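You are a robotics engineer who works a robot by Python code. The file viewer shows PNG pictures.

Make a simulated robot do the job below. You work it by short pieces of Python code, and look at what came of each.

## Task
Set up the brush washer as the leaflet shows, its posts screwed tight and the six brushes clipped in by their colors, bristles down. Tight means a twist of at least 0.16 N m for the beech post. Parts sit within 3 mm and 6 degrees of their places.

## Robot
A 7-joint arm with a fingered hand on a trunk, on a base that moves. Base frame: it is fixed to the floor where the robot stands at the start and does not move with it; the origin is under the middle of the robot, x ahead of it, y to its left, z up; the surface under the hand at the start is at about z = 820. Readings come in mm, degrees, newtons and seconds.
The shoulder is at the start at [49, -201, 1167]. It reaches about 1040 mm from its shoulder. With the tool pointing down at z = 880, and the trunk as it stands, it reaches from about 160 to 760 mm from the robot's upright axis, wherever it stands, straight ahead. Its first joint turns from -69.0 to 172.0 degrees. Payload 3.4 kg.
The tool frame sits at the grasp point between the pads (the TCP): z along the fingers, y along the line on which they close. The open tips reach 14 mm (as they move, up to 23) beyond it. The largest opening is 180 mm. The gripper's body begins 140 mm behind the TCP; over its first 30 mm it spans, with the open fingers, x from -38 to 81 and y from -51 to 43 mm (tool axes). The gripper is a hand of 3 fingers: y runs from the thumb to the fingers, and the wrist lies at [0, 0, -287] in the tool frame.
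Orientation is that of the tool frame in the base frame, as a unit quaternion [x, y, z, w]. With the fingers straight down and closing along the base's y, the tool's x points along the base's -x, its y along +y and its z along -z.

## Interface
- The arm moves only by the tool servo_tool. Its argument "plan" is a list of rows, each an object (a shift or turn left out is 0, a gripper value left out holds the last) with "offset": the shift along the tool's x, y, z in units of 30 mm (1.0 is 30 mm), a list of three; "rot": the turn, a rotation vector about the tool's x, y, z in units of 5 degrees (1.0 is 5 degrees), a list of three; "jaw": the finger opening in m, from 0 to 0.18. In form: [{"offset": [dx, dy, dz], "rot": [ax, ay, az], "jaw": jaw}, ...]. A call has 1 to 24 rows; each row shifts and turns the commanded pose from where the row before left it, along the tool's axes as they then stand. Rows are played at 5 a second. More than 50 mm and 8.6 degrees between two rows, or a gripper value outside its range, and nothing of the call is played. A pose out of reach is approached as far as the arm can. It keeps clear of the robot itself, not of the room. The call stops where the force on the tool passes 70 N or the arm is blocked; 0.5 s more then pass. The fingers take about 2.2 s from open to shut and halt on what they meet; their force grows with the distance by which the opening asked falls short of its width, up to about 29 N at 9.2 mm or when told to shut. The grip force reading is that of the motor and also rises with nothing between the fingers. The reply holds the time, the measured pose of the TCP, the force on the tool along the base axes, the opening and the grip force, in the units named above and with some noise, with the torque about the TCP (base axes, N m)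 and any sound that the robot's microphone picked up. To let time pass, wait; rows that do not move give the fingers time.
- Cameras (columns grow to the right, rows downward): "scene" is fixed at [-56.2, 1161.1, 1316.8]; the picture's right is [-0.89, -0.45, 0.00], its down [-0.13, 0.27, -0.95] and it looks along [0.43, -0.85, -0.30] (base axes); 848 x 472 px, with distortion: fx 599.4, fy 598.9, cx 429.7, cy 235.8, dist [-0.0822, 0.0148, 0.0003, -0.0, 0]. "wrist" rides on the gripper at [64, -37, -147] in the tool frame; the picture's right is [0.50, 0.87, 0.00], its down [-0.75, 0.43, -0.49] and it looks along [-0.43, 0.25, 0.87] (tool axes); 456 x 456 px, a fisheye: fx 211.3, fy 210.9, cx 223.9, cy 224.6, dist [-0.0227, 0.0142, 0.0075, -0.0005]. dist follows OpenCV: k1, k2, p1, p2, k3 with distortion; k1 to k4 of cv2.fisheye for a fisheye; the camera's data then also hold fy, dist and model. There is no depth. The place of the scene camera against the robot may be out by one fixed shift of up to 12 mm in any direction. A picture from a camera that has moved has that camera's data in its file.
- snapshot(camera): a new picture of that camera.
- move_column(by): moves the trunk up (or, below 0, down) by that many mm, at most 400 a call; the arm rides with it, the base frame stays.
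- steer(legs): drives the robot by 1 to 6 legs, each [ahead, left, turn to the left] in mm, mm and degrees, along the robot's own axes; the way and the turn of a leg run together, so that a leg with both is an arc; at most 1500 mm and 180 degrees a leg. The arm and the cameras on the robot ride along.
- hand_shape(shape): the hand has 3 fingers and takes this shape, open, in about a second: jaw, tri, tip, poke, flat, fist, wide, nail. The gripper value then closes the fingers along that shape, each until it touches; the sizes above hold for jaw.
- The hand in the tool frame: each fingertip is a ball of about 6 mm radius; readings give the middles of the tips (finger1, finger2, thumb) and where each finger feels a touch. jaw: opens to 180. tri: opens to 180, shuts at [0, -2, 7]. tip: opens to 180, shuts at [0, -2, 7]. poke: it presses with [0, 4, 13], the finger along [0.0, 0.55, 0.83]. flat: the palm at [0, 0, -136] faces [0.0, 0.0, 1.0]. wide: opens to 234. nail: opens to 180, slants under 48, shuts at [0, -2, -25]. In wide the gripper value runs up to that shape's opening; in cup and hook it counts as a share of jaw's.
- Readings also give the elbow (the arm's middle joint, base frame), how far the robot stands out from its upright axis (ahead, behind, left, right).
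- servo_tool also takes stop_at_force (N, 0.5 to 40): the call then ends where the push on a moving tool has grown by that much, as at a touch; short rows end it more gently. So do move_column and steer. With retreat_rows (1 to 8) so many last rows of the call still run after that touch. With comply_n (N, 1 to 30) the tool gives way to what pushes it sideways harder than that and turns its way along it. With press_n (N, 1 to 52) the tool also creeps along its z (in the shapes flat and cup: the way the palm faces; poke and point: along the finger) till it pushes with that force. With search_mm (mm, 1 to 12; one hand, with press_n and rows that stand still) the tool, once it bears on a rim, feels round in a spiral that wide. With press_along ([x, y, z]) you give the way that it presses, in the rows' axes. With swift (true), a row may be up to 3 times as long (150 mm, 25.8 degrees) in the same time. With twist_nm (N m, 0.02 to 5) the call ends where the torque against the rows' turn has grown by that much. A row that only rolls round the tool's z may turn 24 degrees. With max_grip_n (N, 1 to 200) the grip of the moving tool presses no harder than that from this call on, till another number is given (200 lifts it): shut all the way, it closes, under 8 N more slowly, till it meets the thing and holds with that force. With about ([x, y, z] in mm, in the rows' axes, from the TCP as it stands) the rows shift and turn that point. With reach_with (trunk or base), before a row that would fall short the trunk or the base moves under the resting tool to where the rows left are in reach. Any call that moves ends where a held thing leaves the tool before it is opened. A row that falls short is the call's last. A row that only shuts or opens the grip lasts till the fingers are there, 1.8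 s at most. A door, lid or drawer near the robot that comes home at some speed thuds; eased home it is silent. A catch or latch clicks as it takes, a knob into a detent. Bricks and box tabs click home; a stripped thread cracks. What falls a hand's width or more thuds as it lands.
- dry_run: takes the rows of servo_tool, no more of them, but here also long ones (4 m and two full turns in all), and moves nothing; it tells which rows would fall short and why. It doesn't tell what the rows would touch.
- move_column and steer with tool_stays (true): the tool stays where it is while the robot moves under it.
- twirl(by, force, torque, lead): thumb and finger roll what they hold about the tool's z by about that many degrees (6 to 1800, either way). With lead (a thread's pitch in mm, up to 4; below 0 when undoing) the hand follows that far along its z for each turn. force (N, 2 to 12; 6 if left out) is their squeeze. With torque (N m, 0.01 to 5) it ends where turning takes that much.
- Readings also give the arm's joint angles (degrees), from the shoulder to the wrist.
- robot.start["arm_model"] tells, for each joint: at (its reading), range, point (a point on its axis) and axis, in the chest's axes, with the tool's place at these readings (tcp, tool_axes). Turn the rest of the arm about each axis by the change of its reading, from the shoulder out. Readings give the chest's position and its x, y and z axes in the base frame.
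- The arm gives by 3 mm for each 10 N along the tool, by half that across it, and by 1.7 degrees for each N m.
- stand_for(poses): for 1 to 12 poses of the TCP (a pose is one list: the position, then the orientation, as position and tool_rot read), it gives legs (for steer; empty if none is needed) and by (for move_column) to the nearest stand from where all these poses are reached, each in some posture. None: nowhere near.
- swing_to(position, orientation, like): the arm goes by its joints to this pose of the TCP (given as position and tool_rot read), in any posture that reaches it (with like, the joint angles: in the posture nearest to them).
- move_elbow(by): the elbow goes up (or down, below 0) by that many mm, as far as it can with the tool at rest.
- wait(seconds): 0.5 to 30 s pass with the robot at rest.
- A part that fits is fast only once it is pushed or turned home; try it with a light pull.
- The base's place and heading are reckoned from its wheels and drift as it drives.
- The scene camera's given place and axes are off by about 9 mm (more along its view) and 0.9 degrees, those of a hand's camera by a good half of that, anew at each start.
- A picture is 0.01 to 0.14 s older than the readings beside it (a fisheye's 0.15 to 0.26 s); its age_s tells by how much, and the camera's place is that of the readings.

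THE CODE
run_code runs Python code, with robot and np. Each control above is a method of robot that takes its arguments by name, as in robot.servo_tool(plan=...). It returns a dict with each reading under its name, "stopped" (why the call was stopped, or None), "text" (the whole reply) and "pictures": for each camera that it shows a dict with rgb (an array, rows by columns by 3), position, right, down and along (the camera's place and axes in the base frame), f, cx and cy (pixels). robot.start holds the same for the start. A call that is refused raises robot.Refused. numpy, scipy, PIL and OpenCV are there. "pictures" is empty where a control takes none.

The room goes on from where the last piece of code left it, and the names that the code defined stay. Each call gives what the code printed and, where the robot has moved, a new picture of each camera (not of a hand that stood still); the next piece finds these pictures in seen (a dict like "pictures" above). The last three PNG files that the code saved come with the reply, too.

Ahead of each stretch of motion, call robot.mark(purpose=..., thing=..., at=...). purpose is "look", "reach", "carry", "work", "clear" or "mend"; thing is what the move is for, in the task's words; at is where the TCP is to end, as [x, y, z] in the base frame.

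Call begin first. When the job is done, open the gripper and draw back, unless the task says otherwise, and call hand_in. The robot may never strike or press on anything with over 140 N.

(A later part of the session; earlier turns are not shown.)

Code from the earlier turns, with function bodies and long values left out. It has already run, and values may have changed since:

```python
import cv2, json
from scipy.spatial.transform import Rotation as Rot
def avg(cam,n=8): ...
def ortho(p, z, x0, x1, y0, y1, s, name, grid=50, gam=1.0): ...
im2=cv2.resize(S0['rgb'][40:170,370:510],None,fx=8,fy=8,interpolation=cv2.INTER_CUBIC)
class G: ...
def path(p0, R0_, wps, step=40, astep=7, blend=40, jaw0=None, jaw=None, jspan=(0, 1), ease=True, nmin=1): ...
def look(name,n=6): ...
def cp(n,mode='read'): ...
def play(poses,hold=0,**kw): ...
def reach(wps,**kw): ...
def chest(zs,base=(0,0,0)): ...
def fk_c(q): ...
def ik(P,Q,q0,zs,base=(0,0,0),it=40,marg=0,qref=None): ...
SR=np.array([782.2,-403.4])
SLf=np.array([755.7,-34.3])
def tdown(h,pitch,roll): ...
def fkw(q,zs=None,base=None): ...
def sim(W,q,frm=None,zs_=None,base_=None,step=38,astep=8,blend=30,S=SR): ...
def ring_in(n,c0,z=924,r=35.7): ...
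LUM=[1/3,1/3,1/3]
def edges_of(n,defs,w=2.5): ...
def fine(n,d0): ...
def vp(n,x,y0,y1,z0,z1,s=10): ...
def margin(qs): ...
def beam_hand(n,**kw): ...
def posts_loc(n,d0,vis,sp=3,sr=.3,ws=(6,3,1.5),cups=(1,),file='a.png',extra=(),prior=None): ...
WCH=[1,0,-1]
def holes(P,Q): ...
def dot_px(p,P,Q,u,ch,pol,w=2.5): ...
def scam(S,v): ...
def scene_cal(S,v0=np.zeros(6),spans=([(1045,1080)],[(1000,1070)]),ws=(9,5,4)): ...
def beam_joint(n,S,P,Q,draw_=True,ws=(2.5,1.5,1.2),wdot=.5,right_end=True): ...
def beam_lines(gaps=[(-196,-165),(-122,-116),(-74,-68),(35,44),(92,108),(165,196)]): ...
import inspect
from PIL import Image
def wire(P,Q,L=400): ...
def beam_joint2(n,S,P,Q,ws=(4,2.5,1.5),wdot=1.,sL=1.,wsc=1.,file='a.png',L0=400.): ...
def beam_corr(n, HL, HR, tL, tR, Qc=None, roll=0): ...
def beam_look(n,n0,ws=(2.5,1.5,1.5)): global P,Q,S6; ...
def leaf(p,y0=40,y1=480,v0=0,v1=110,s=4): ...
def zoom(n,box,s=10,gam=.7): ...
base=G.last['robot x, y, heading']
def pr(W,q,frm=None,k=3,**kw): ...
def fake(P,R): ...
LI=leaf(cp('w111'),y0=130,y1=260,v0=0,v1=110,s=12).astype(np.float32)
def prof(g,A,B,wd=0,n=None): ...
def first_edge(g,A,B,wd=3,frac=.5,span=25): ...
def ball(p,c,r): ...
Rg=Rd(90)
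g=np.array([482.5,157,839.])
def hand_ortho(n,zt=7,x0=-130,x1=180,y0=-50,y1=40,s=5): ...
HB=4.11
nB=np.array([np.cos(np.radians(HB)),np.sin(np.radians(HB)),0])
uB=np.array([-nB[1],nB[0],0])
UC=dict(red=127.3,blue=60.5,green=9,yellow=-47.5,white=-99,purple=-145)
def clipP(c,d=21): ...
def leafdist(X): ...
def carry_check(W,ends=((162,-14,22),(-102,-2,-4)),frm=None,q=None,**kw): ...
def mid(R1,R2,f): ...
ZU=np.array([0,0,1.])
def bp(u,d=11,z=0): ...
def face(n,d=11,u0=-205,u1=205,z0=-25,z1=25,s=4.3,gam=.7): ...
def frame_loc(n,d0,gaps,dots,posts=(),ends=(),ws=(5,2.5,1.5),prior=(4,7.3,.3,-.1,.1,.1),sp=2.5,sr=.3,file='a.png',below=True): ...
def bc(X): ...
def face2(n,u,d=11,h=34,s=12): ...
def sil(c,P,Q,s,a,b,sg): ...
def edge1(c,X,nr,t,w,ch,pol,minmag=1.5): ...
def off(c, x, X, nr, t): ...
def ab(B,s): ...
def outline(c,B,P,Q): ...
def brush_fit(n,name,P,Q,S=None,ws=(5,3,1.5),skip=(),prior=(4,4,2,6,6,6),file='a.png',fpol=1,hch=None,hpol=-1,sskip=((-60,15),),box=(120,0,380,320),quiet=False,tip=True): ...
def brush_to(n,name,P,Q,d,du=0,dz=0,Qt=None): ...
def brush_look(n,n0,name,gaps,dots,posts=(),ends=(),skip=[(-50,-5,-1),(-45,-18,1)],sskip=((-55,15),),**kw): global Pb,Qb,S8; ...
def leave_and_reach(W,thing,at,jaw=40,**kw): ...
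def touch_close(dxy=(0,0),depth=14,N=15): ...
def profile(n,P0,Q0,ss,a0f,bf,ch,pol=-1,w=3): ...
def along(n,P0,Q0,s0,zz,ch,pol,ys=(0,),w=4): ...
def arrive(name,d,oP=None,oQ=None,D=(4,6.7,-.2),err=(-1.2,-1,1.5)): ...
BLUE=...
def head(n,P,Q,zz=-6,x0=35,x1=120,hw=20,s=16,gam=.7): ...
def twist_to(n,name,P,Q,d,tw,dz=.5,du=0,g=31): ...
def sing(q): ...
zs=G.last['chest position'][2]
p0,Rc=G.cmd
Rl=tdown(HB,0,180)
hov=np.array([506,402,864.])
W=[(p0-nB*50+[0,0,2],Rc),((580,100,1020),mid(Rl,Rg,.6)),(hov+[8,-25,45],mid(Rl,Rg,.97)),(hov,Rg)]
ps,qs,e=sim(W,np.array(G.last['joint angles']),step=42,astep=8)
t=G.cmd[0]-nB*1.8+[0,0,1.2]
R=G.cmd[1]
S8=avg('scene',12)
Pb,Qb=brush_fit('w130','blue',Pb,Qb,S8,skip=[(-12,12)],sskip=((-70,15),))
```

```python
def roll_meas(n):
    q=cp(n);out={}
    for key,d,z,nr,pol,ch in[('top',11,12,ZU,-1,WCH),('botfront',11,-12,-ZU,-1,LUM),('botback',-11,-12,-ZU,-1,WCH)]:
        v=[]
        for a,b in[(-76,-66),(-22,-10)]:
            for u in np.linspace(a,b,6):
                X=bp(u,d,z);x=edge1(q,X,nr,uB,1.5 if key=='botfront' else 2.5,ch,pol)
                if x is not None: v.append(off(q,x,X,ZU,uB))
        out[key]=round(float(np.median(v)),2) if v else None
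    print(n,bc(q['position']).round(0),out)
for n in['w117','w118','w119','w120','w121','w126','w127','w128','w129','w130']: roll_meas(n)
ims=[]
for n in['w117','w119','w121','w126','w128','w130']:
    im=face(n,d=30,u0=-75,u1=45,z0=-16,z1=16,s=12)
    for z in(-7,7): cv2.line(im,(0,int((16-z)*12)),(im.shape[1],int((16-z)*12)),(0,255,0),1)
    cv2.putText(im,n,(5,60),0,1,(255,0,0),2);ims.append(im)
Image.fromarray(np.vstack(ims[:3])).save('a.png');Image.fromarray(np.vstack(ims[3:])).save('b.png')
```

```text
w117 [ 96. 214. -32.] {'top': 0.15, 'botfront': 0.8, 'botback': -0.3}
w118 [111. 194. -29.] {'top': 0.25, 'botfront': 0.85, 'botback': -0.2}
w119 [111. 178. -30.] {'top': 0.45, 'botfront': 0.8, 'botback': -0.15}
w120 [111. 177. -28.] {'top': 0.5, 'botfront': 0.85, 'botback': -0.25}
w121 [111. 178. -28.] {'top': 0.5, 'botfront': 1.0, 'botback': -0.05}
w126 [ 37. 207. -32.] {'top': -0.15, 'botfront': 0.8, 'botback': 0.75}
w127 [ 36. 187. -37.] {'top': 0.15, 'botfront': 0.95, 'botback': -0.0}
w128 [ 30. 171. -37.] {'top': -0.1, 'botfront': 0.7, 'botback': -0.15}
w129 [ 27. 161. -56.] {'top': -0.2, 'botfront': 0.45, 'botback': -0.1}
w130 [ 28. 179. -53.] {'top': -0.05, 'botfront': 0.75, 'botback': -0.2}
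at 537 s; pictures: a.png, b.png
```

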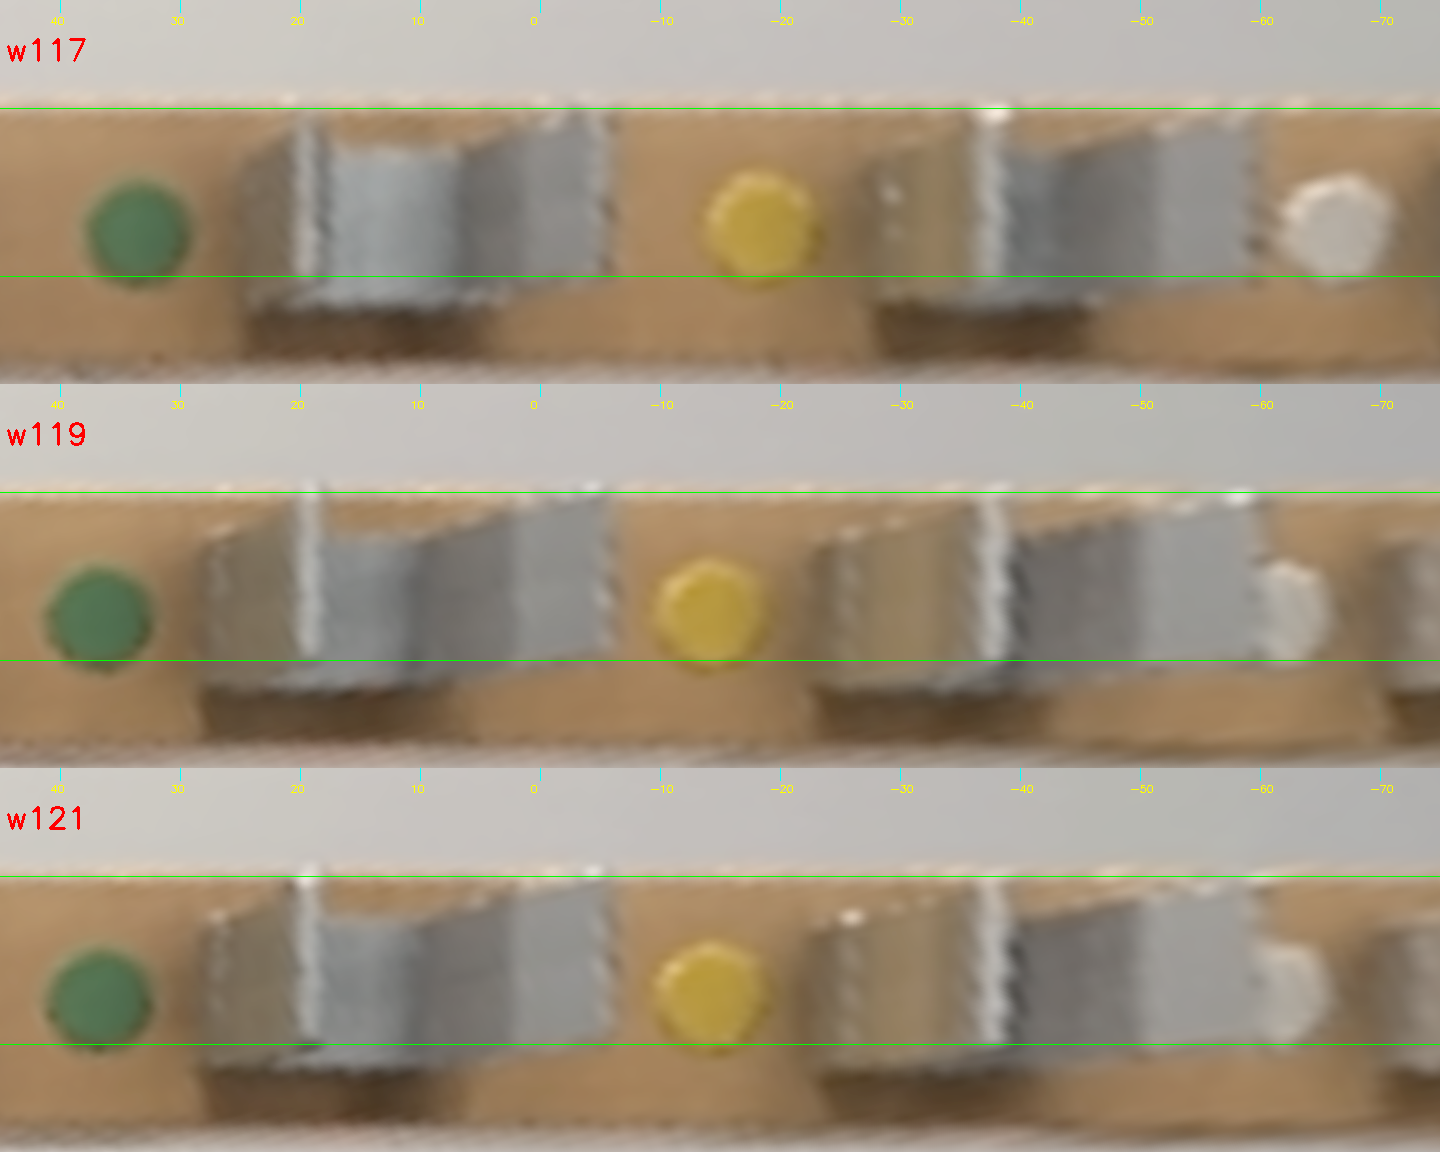

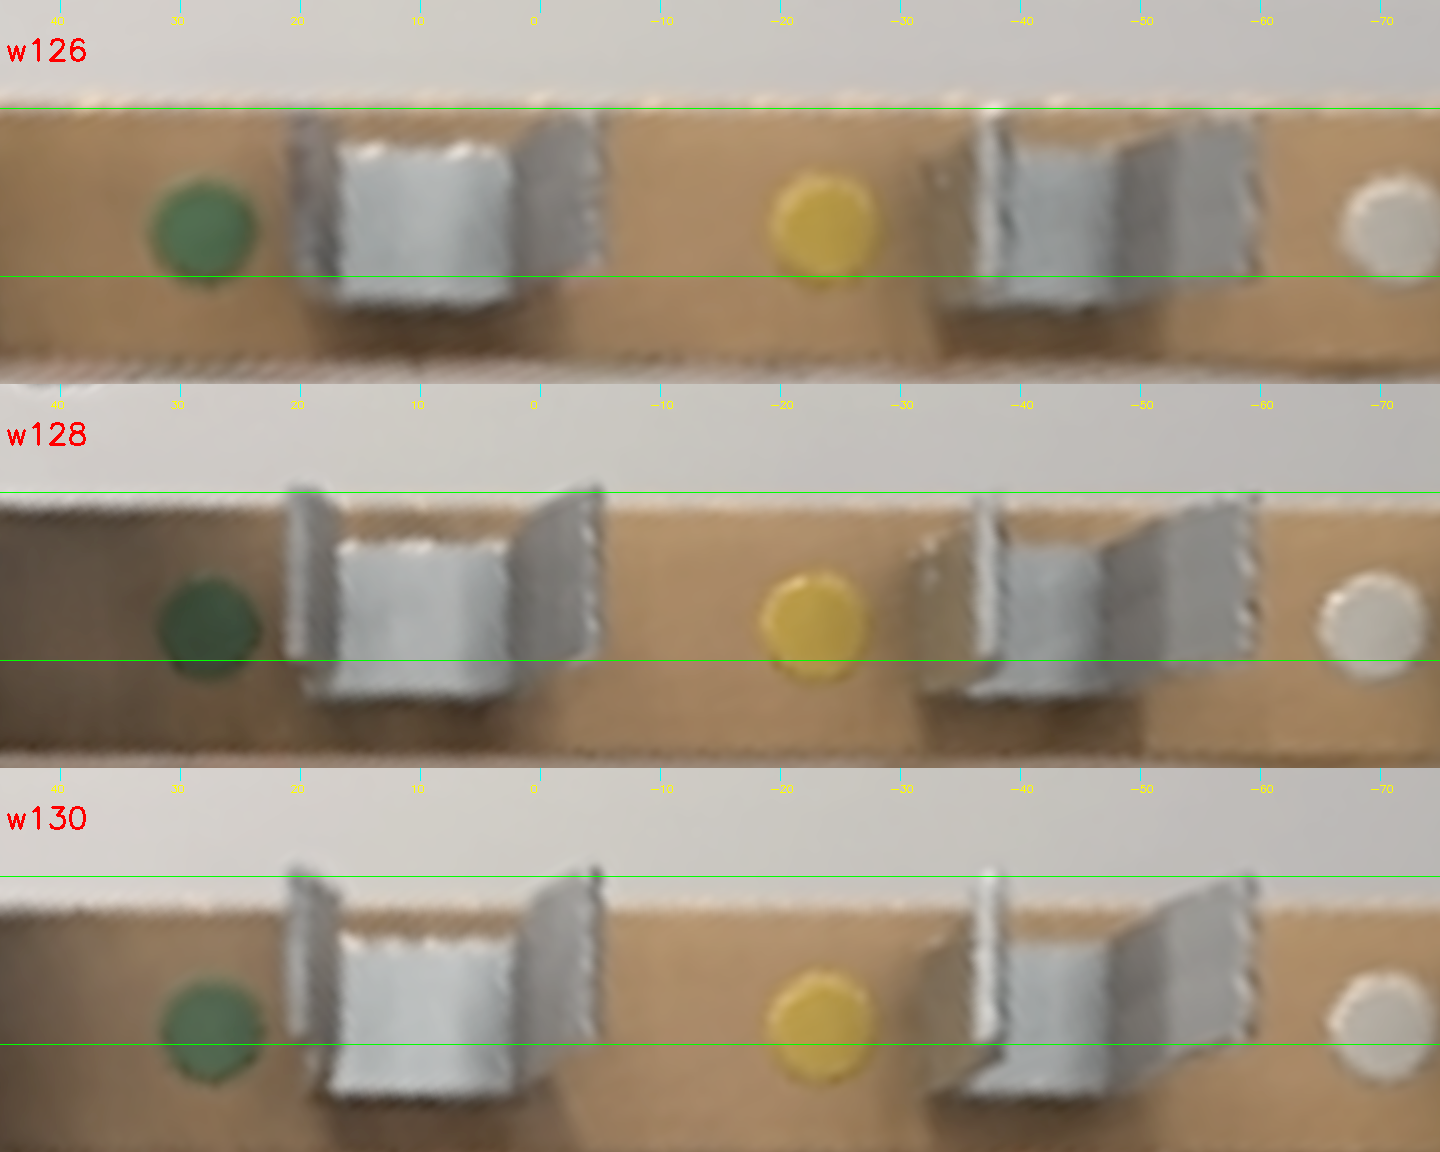

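```python
def cx(g,x,y,hw=45,hh=6):
    v=g[y-hh:y+hh+1,x-hw:x+hw+1].mean(0);bg=max(np.median(v[:5]),np.median(v[-5:]));wv=np.clip(bg-v-12,0,None);return x-hw+(wv*np.arange(len(v))).sum()/wv.sum()
for nm,pts in[('red',[(584,275,45),(584,320,45),(584,365,45)]),('blue',[(700,330,45),(700,380,45),(699,560,45),(698,660,48)]),('green',[(790,350,40),(790,410,40),(790,580,40),(789,690,42)]),('yellow',[(889,370,40),(889,440,40),(889,600,40),(889,690,44)]),('white',[(983,400,35),(983,460,35),(981,620,35),(980,720,35)]),('purple',[(1063,420,35),(1063,480,35),(1061,640,35),(1060,700,35)]),('postR',[(1152,650,55),(1152,750,55),(1150,850,55)])]:
    xs=[cx(g,x,y,hw) for x,y,hw in pts];ys=[p_[1] for p_ in pts];print(nm,np.round(xs,1),'slope',np.polyfit(ys,xs,1)[0].round(4))
print('panel line',[round(cx(g,1398,y,30),1) for y in(350,600,850,1100)])
LT=leaf(cp('w111'),y0=40,y1=170,v0=10,v1=90,s=12).astype(np.float32)
im=np.clip(255*(np.clip(LT[360:560,380:1480],0,255)/200)**.7,0,255).astype(np.uint8)
LT2=leaf(cp('w116'),y0=40,y1=170,v0=10,v1=90,s=12).astype(np.float32)
im2=np.clip(255*(np.clip(LT2[340:560,380:1480],0,255)/200)**.7,0,255).astype(np.uint8)
Image.fromarray(cv2.resize(np.vstack([im,im2]),None,fx=1.6,fy=1.6,interpolation=cv2.INTER_CUBIC)).save('a.png')
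Image.fromarray(leaf(cp('w122'),y0=340,y1=470,v0=0,v1=100,s=12).astype(np.uint8)).save('b.png')
```

```text
Traceback (most recent call last):
  File "code235", line 4, in <module>
    xs=[cx(g,x,y,hw) for x,y,hw in pts];ys=[p_[1] for p_ in pts];print(nm,np.round(xs,1),'slope',np.polyfit(ys,xs,1)[0].round(4))
        ~~^^^^^^^^^^
  File "code235", line 2, in cx
    v=g[y-hh:y+hh+1,x-hw:x+hw+1].mean(0);bg=max(np.median(v[:5]),np.median(v[-5:]));wv=np.clip(bg-v-12,0,None);return x-hw+(wv*np.arange(len(v))).sum()/wv.sum()
      ~^^^^^^^^^^^^^^^^^^^^^^^^^
IndexError: too many indices for array: array is 1-dimensional, but 2 were indexed
at 537 s; pictures: none, as the robot has not moved
```

```python
gL=LI.mean(2)
for nm,pts in[('red',[(584,275,45),(584,320,45),(584,365,45)]),('blue',[(700,330,45),(700,380,45),(699,560,45),(698,660,48)]),('green',[(790,350,40),(790,410,40),(790,580,40),(789,690,42)]),('yellow',[(889,370,40),(889,440,40),(889,600,40),(889,690,44)]),('white',[(983,400,35),(983,460,35),(981,620,35),(980,720,35)]),('purple',[(1063,420,35),(1063,480,35),(1061,640,35),(1060,700,35)]),('postR',[(1152,650,55),(1152,750,55),(1150,850,55)])]:
    xs=[cx(gL,x,y,hw) for x,y,hw in pts];ys=[p_[1] for p_ in pts];print(nm,np.round(xs,1),'slope',np.polyfit(ys,xs,1)[0].round(4))
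print('panel line',[round(cx(gL,1398,y,30),1) for y in(350,600,850,1100)])
LT=leaf(cp('w111'),y0=40,y1=170,v0=10,v1=90,s=12).astype(np.float32)
im=np.clip(255*(np.clip(LT[360:560,380:1480],0,255)/200)**.7,0,255).astype(np.uint8)
LT2=leaf(cp('w116'),y0=40,y1=170,v0=10,v1=90,s=12).astype(np.float32)
im2=np.clip(255*(np.clip(LT2[340:560,380:1480],0,255)/200)**.7,0,255).astype(np.uint8)
Image.fromarray(cv2.resize(np.vstack([im,im2]),None,fx=1.6,fy=1.6,interpolation=cv2.INTER_CUBIC)).save('a.png')
Image.fromarray(leaf(cp('w122'),y0=340,y1=470,v0=0,v1=100,s=12).astype(np.uint8)).save('b.png')
Image.fromarray(leaf(cp('w116'),y0=130,y1=260,v0=0,v1=110,s=12).astype(np.uint8)).save('c.png')
```

```text
red [583.9 583.7 582.8] slope -0.0124
blue [699.4 698.9 698.8 697. ] slope -0.0058
green [788.6 789.  786.8 788.7] slope -0.0022
yellow [887.7 888.8 889.1 887.4] slope -0.0005
white [981.8 981.2 979.4 979.1] slope -0.0089
purple [1061.5 1060.9 1060.4 1059.7] slope -0.0058
postR [1148.9 1148.2 1148.4] slope -0.0026
panel line [np.float64(1399.5), np.float64(1398.0), np.float64(1396.3), np.float64(1394.7)]
at 537 s; pictures: a.png, b.png, c.png
```

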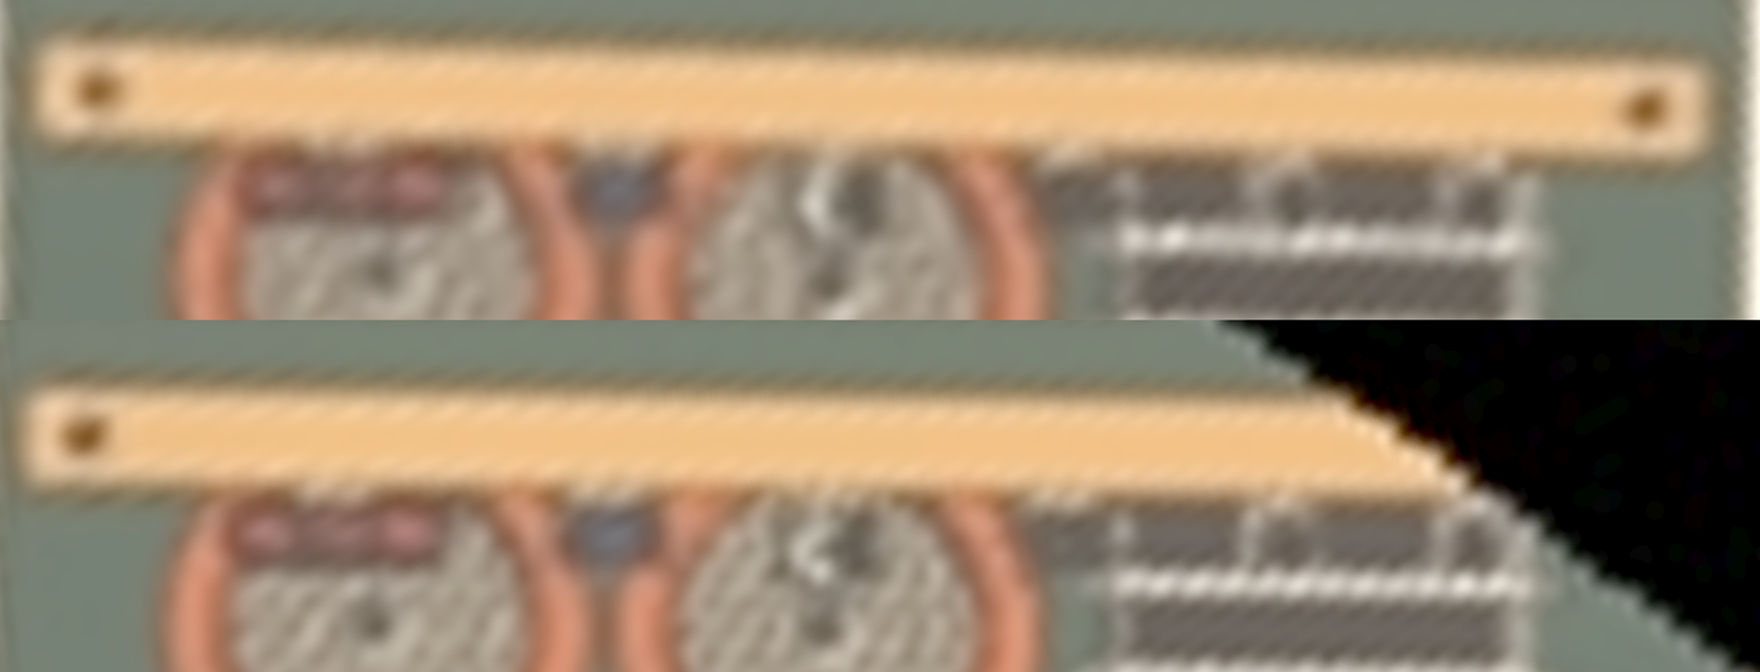

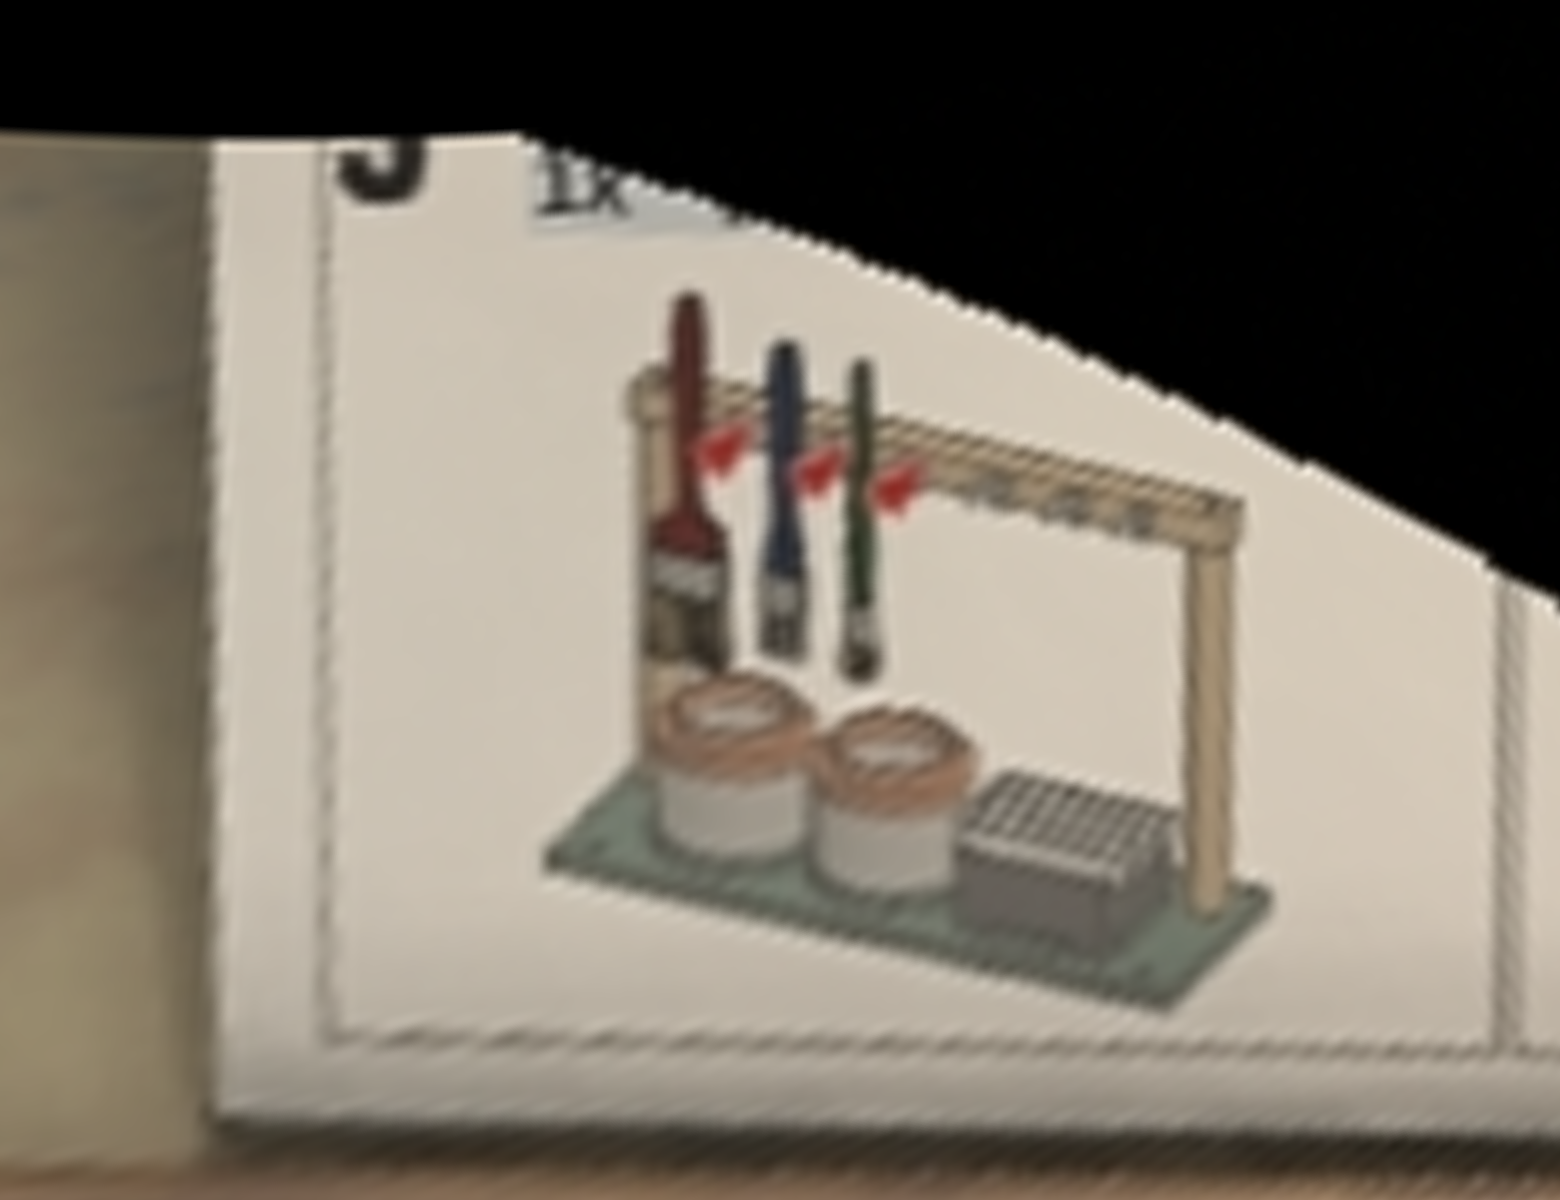

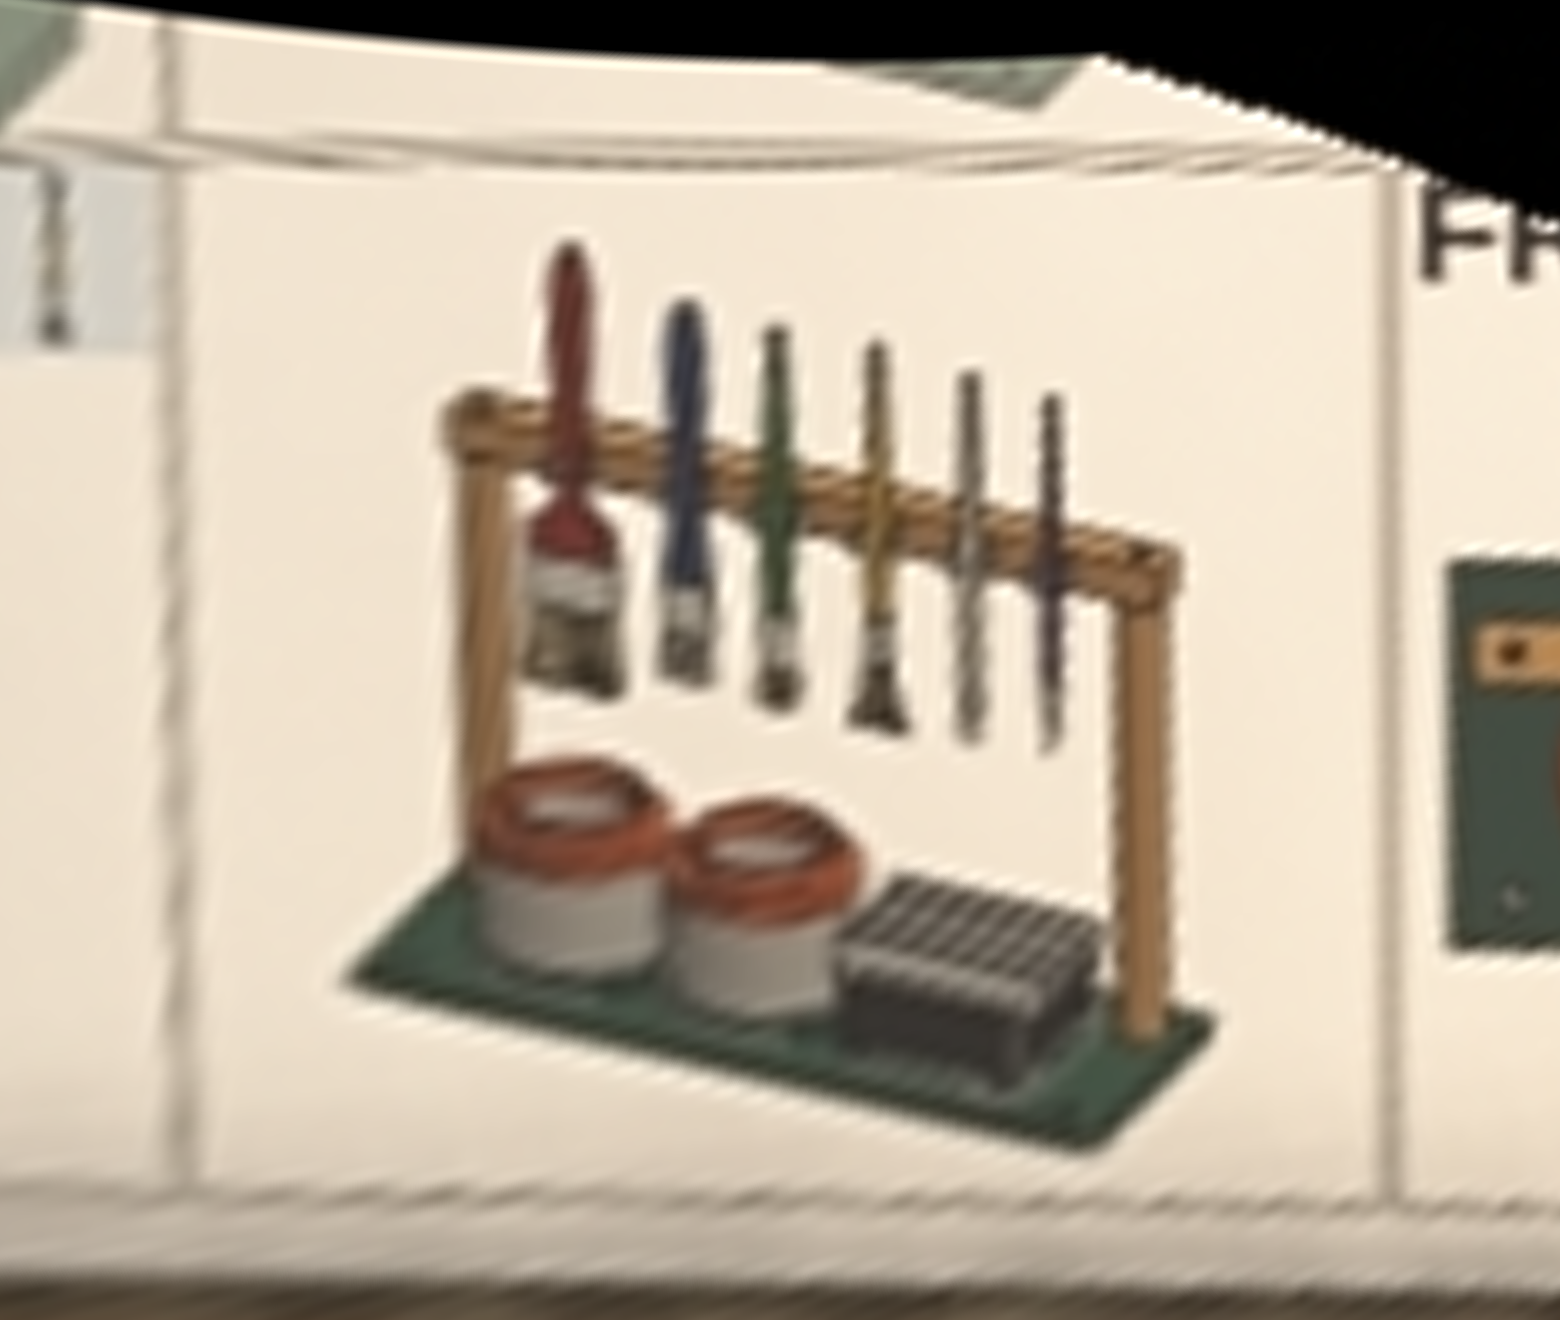

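```python
zs=1330.5
def place_sim(name,pick,q,pitch=0,head=0,tw=8,verbose=False,mids=None):
    Rp_=tdown(HB+head,pitch,180);t=bp(UC[name],22,32)-Rp_@[0,-6,6.5]-[4,6.5,0];pre=t-nB*25
    f0=(np.array(pick,float)+[0,0,28],Rg)
    y0=pick[1];y1=pre[1]
    W=[((pick[0]+30,y0-.13*(y0-y1),962),mid(Rg,Rp_,.15)),((600,y0-.55*(y0-y1),1045),mid(Rg,Rp_,.5)),((pre[0]-42,y1+25,1128),mid(Rg,Rp_,.92)),(pre,Rp_),(t,Rp_)]
    ps,qs,e=sim(W,q,frm=f0)
    ps2,qs2,e2=sim([(t,Rot.from_rotvec(-uB*np.radians(tw)).as_matrix()@Rp_)],qs[-1],frm=(t,Rp_),astep=1.5)
    print(name,pitch,head,'err',round(e,1),round(e2,1),'margin',margin(qs),'maxstep',abs(np.diff(qs,axis=0)).max().round(),'end',qs[-1].round(),'twist',qs2[-1].round())
qg=np.array([72,-6,-97,81,73,-82,-91.])
for nm,pk in[('green',(506,402,840)),('yellow',(550,153,840)),('white',(540,395,840)),('purple',(568,394,840))]:
    q=ik(np.array(pk)+[0,0,28.],Rg,qg if pk[1]>300 else np.array([64,31,-88,116,64,-89,-95.]),zs,base)[0];print(nm,q.round())
    for pit,hd in[(0,0),(8,0),(0,10),(0,-15)]: place_sim(nm,pk,q,pit,hd)
```

```text
green [ 72.  -6. -97.  81.  73. -82. -91.]
green 0 0 err 0.2 0.2 margin [82. 17. 50. 10. 91. 33. 81.] maxstep 21.0 end [ 22.  68. -41.  94. -67. -21.  47.] twist [ 20.  65. -39.  89. -88. -26.  65.]
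green 8 0 err 0.3 0.3 margin [93. 17. 50. 10. 91. 33. 81.] maxstep 18.0 end [ 34.  74. -56. 100. -42. -22.  29.] twist [ 25.  70. -45.  95. -67. -22.  49.]
green 0 10 err 0.3 0.2 margin [58. 17. 50. 12. 91. 33. 81.] maxstep 25.0 end [  7.  51. -12.  94. -26.   4. -12.] twist [  6.  39.  -4.  89. -29.  13. -22.]
green 0 -15 err 0.3 0.2 margin [93. 17. 50.  9. 91. 33. 81.] maxstep 11.0 end [ 41.  67. -69. 102. -41. -50.  26.] twist [ 39.  64. -68.  96. -55. -52.  38.]
yellow [  66.   27.  -87.  103.   67.  -87. -105.]
yellow 0 0 err 1.8 0.2 margin [53. 50. 60. 14. 97. 28. 67.] maxstep 46.0 end [  6.  50.  -6.  89. -61.   2.  21.] twist [  8.  29.  10.  84. -62.  16.   1.]
yellow 8 0 err 1.3 0.3 margin [89. 50. 60. 14. 97. 28. 67.] maxstep 40.0 end [ 29.  75. -47.  91. -61. -12.  49.] twist [ 23.  72. -38.  87. -89. -16.  74.]
yellow 0 10 err 15.4 0.2 margin [50. 50. 60. 17. 96. 28. 67.] maxstep 39.0 end [  6.  58. -11. 100.  51.  -2. -83.] twist [  7.  56. -15.  96.  50.  10. -85.]
yellow 0 -15 err 0.3 0.3 margin [90. 50. 60. 11. 97. 28. 67.] maxstep 18.0 end [ 29.  68. -53.  97. -46. -40.  29.] twist [ 27.  64. -50.  91. -62. -42.  43.]
white [ 73.  -6. -96.  75.  74. -81. -97.]
white 0 0 err 5.9 0.3 margin [76. 17. 51. 11. 42. 34. 65.] maxstep 47.0 end [  23.   73.  -33.   82. -122.  -11.  107.] twist [  20.   69.  -31.   78. -123.  -21.  105.]
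white 8 0 err 9.7 0.2 margin [93. 17. 51. 11. 47. 34. 62.] maxstep 43.0 end [  44.   79.  -57.   84. -115.   -5.  108.] twist [  36.   76.  -52.   81. -109.  -17.  100.]
white 0 10 err 5.3 0.3 margin [50. 17. 51. 13. 90. 34. 75.] maxstep 46.0 end [ 11.  64. -21.  88.  25.  12. -51.] twist [ 10.  57. -17.  83.  24.  19. -57.]
white 0 -15 err 0.3 0.2 margin [93. 17. 51.  9. 90. 34. 75.] maxstep 15.0 end [ 43.  74. -69.  91. -52. -37.  45.] twist [ 40.  71. -68.  85. -65. -42.  57.]
purple [  73.   -8.  -96.   68.   76.  -81. -102.]
purple 0 0 err 11.9 0.2 margin [50. 15. 51. 12. 88. 34. 70.] maxstep 44.0 end [ 10.  46.   2.  75. -50.  17.   6.] twist [ 13.  34.  11.  71. -48.  24. -10.]
purple 8 0 err 30.7 0.3 margin [92. 15. 51. 12. 14. 34. 27.] maxstep 98.0 end [  63.   81.  -74.   80. -145.   -6.  142.] twist [  44.   77.  -59.   75. -125.  -18.  119.]
purple 0 10 err 1.6 0.3 margin [93. 15. 51. 14. 88. 34. 70.] maxstep 10.0 end [ 55.  78. -81.  85.  70.  27. -77.] twist [ 52.  75. -81.  81.  72.  38. -81.]
purple 0 -15 err 0.3 0.2 margin [92. 15. 51. 10. 88. 34. 70.] maxstep 17.0 end [ 45.  75. -71.  84. -59. -32.  55.] twist [ 43.  72. -71.  79. -71. -39.  67.]
at 537 s; pictures: none, as the robot has not moved
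```

```python
import time
def carry_W(x,pick,pre,Rp_):
    y0=pick[1];y1=pre[1];base_=[(np.array([pick[0]+30,y0-.13*(y0-y1),962]),.15),(np.array([600,y0-.55*(y0-y1),1045]),.5),(np.array([pre[0]-42,y1+25,1128]),.92)]
    W=[]
    for i,(P_,f) in enumerate(base_):
        sc=(.5,1,.5)[i];v=x[6*i:6*i+6]
        W.append((P_+v[:3]*np.array([50,70,40])*sc,Rot.from_rotvec(np.radians(v[3:]*25*sc)).as_matrix()@mid(Rg,Rp_,f)))
    return W+[(pre,Rp_)]
OBS=[bp(UC[c],22,z) for c in UC for z in np.arange(-120,131,25)]+[np.r_[SLf,z] for z in range(900,1110,30)]+[np.r_[SR,z] for z in range(900,1110,30)];OBS=np.array(OBS)
def carry_cost(x,name,pick,q,pre,Rp_,t,full=False):
    W=carry_W(x,pick,pre,Rp_);ps,qs,e=sim(W+[(t,Rp_)],q,frm=(np.array(pick,float)+[0,0,28],Rg))
    q2=ik(t,Rot.from_rotvec(-uB*np.radians(3.5)).as_matrix()@Rp_,qs[-1],zs,base)[0];q2=ik(t,Rot.from_rotvec(-uB*np.radians(7)).as_matrix()@Rp_,q2,zs,base)[0]
    dq=np.diff(qs,axis=0);c=(dq**2).sum()/400+len(ps)*1.2+e*3+np.clip(10-margin(qs),0,None).sum()*2+abs(q2-qs[-1]).max()*.5+max(0,25-abs(qs[-1,5]))*.6
    for a in ps[:-3]:
        E=np.array([a[0]+a[1]@[s,-6,7] for s in(-80,0,70,145)]);tipz=E[-1]
        c+=max(0,70-min(leafdist(v) for v in E))*.3+max(0,38-np.linalg.norm(E[:,None]-OBS[None],axis=2).min())*.3
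        if tipz[0]>620 and tipz[1]<0: c+=max(0,960-tipz[2])*.3
        c+=max(0,855-tipz[2])*.3
    if full: return c,qs,q2,ps
    return c
def search(name,pick,q,Rp_,T=40,x0=None,seed=0):
    t=bp(UC[name],22,32)-Rp_@[0,-6,6.5]-[4,6.5,0];pre=t-nB*28
    rng=np.random.default_rng(seed);best=[];t0=time.time()
    while time.time()-t0<T*.35:
        x=rng.normal(size=18)*rng.choice([.5,1,1.5]);best.append((carry_cost(x,name,pick,q,pre,Rp_,t),x))
    if x0 is not None: best.append((carry_cost(x0,name,pick,q,pre,Rp_,t),x0))
    best.sort(key=lambda a:a[0]);c,x=best[0];sg=.3
    while time.time()-t0<T:
        y=x+rng.normal(size=18)*sg*(rng.random(18)<.4);cy=carry_cost(y,name,pick,q,pre,Rp_,t)
        if cy<c: c,x=cy,y
    c,qs,q2,ps=carry_cost(x,name,pick,q,pre,Rp_,t,True)
    print(name,len(best),'cost',round(c,1),'rows',len(ps),'maxstep',abs(np.diff(qs,axis=0)).max().round(),'end',qs[-1].round(),'twist',q2.round(),'margin',margin(qs));return x
PK=dict(green=(506,402,840),yellow=(550,153,840),white=(540,395,840),purple=(568,394,840))
QK={nm:ik(np.array(pk)+[0,0,28.],Rg,qg if pk[1]>300 else np.array([64,31,-88,116,64,-89,-95.]),zs,base)[0] for nm,pk in PK.items()}
XS={}
for nm in['green','purple']: XS[nm]=search(nm,PK[nm],QK[nm],tdown(HB-2,0,180),T=25)
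```

```text
green 60 cost 40.9 rows 22 maxstep 12.0 end [ 52.  74. -81.  96. -61. -33.  53.] twist [ 50.  72. -80.  92. -72. -40.  62.] margin [92. 17. 48. 13. 91. 25. 81.]
purple 42 cost 54.7 rows 27 maxstep 16.0 end [  72.   78.  -97.   75. -102.  -26.  104.] twist [ 67.  75. -97.  71. -98. -37. 102.] margin [88. 15. 38. 15. 62. 27. 68.]
at 537 s; pictures: none, as the robot has not moved
```

```python
p0,Rc=G.cmd
hov=np.array([502.5,401.5,862.])
W=[(p0-nB*35+[0,4,0],tdown(HB-3,4,180)),((582,100,1020),mid(Rl,Rg,.6)),(hov+[8,-25,45],mid(Rl,Rg,.97)),(hov,Rg)]
poses=path(p0,Rc,W[:1],step=12,astep=3.5,ease=False)+path(W[0][0],W[0][1],W[1:],step=42,astep=8,blend=30,jaw0=G.jaw,jaw=.034,jspan=(.2,.8))
q=np.array(G.last['joint angles'])
for a in poses: q,e=ik(a[0],a[1],q,zs,base);print(a[0].round(),q.round(),round(e,1))
print(reach(W))
```

```text
[ 709. -161. 1133.] [  3.  42. -11. 100. -72. -12.  22.] 0.2
[ 702. -161. 1133.] [  3.  50. -18. 104. -59. -20.  16.] 0.2
[ 695. -160. 1133.] [  4.  55. -23. 108. -51. -25.  13.] 0.2
[ 688. -160. 1133.] [  5.  60. -26. 111. -43. -30.  10.] 0.1
[ 681. -160. 1133.] [  6.  63. -29. 114. -37. -34.   7.] 0.3
[ 675. -144. 1126.] [  8.  66. -32. 116. -34. -33.   4.] 0.3
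[ 664. -115. 1113.] [ 12.  69. -39. 120. -27. -33.  -3.] 0.1
[ 652.  -86. 1101.] [ 18.  72. -46. 123. -19. -34. -13.] 0.2
[ 641.  -56. 1088.] [ 26.  72. -54. 127.  -8. -35. -25.] 0.1
[ 630.  -27. 1075.] [ 34.  72. -61. 130.   3. -38. -37.] 0.1
[ 619.    2. 1063.] [ 41.  70. -66. 132.  14. -43. -48.] 0.0
[ 608.   31. 1050.] [ 47.  67. -70. 134.  24. -49. -58.] 0.2
[ 597.   60. 1037.] [ 52.  63. -73. 134.  32. -55. -65.] 0.1
[ 586.   89. 1025.] [ 57.  58. -75. 133.  39. -62. -70.] 0.1
[ 576.  123. 1011.] [ 60.  51. -77. 132.  44. -68. -73.] 0.1
[566. 160. 995.] [ 62.  45. -80. 129.  47. -73. -74.] 0.1
[557. 197. 980.] [ 65.  37. -82. 125.  50. -77. -75.] 0.1
[547. 234. 965.] [ 66.  30. -84. 121.  53. -81. -77.] 0.1
[538. 271. 950.] [ 68.  23. -85. 115.  57. -83. -79.] 0.1
[528. 308. 935.] [ 69.  15. -87. 108.  61. -86. -81.] 0.1
[519. 346. 920.] [ 70.   8. -88.  99.  65. -87. -84.] 0.2
[510. 378. 899.] [ 69.   0. -90.  90.  67. -88. -88.] 0.2
[505. 395. 874.] [ 68.  -4. -92.  84.  68. -87. -91.] 0.1
[502. 401. 862.] [ 68.  -5. -92.  81.  68. -86. -92.] 0.0
True
at 537 s; pictures: scene, wrist
```

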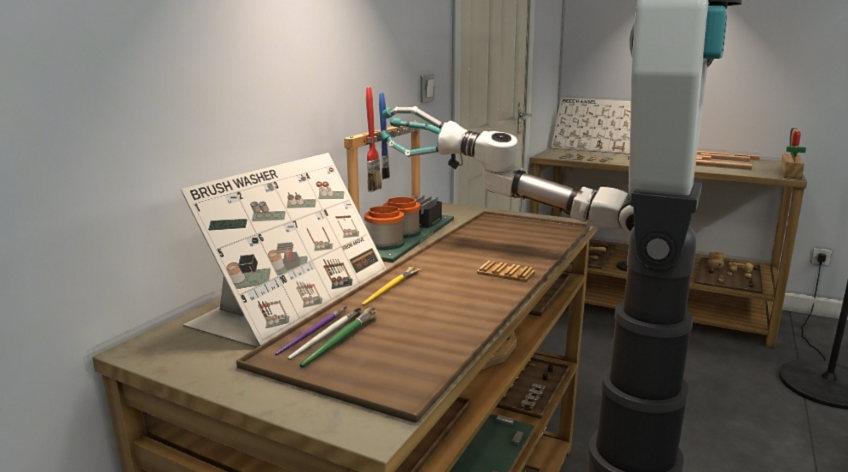

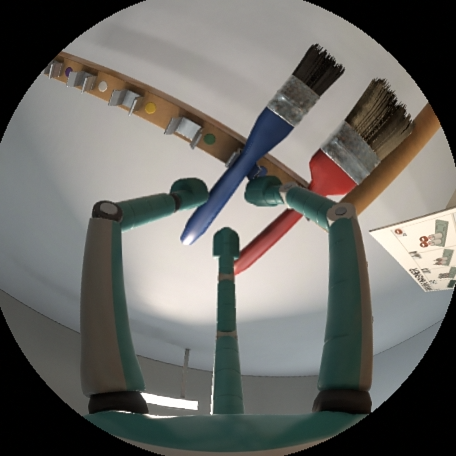

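```python
r=play(poses[:5])
print(r['joint angles'])
if r['stopped'] is None and r['joint angles'][5]<-10:
    robot.mark(purpose='reach',thing='green brush',at=[506,401,843])
    r=play(poses[5:],hold=2)
    look('w131',10)
    ortho(cp('w131'),835,480,600,240,510,6.5,'a.png',grid=10,gam=.85);print(cp('w131')['P'],cp('w131')['position'])
```

```text
t 538.5 p [ 678.5 -159.8 1133. ] z [ 0.998  0.006 -0.065] y [-0.006  1.     0.   ] F [-0.5, 0.2, 0.0] T [0.0, 0.01, 0.0] open 33.5 gf 0.1 stop None
   q [4.0, 61.0, -25.8, 116.5, -35.0, -34.7, 1.8] tips [[19.6, 11.5, 7.2], [-20.8, 11.9, 7.3], [0.2, -23.3, 7.3]] {}
   err [-2.2 -0.1  0. ] [ 0.01 -0.27 -0.79]
[4.0, 61.0, -25.8, 116.5, -35.0, -34.7, 1.8]
t 543.5 p [504.1 401.7 860.7] z [ 0.003  0.006 -1.   ] y [-1.     0.008 -0.003] F [0.6, 0.1, 0.3] T [0.01, -0.02, 0.0] open 33.5 gf 0.1 stop None
   q [65.7, -5.1, -89.9, 82.1, 65.0, -88.6, -92.3] tips [[19.6, 11.5, 7.2], [-20.8, 11.9, 7.3], [0.2, -23.3, 7.3]] {'mean force': [0.19, 0.24, -0.06]}
   err [ 1.6  0.2 -1.3] [ 0.32 -0.16 -0.49]
w131 [503.6 401.  860.6]
[504.3029613  401.37259292 860.51834491] [ 540.42696316  337.39837878 1006.8989813 ]
at 543 s; pictures: scene, wrist, a.png
```

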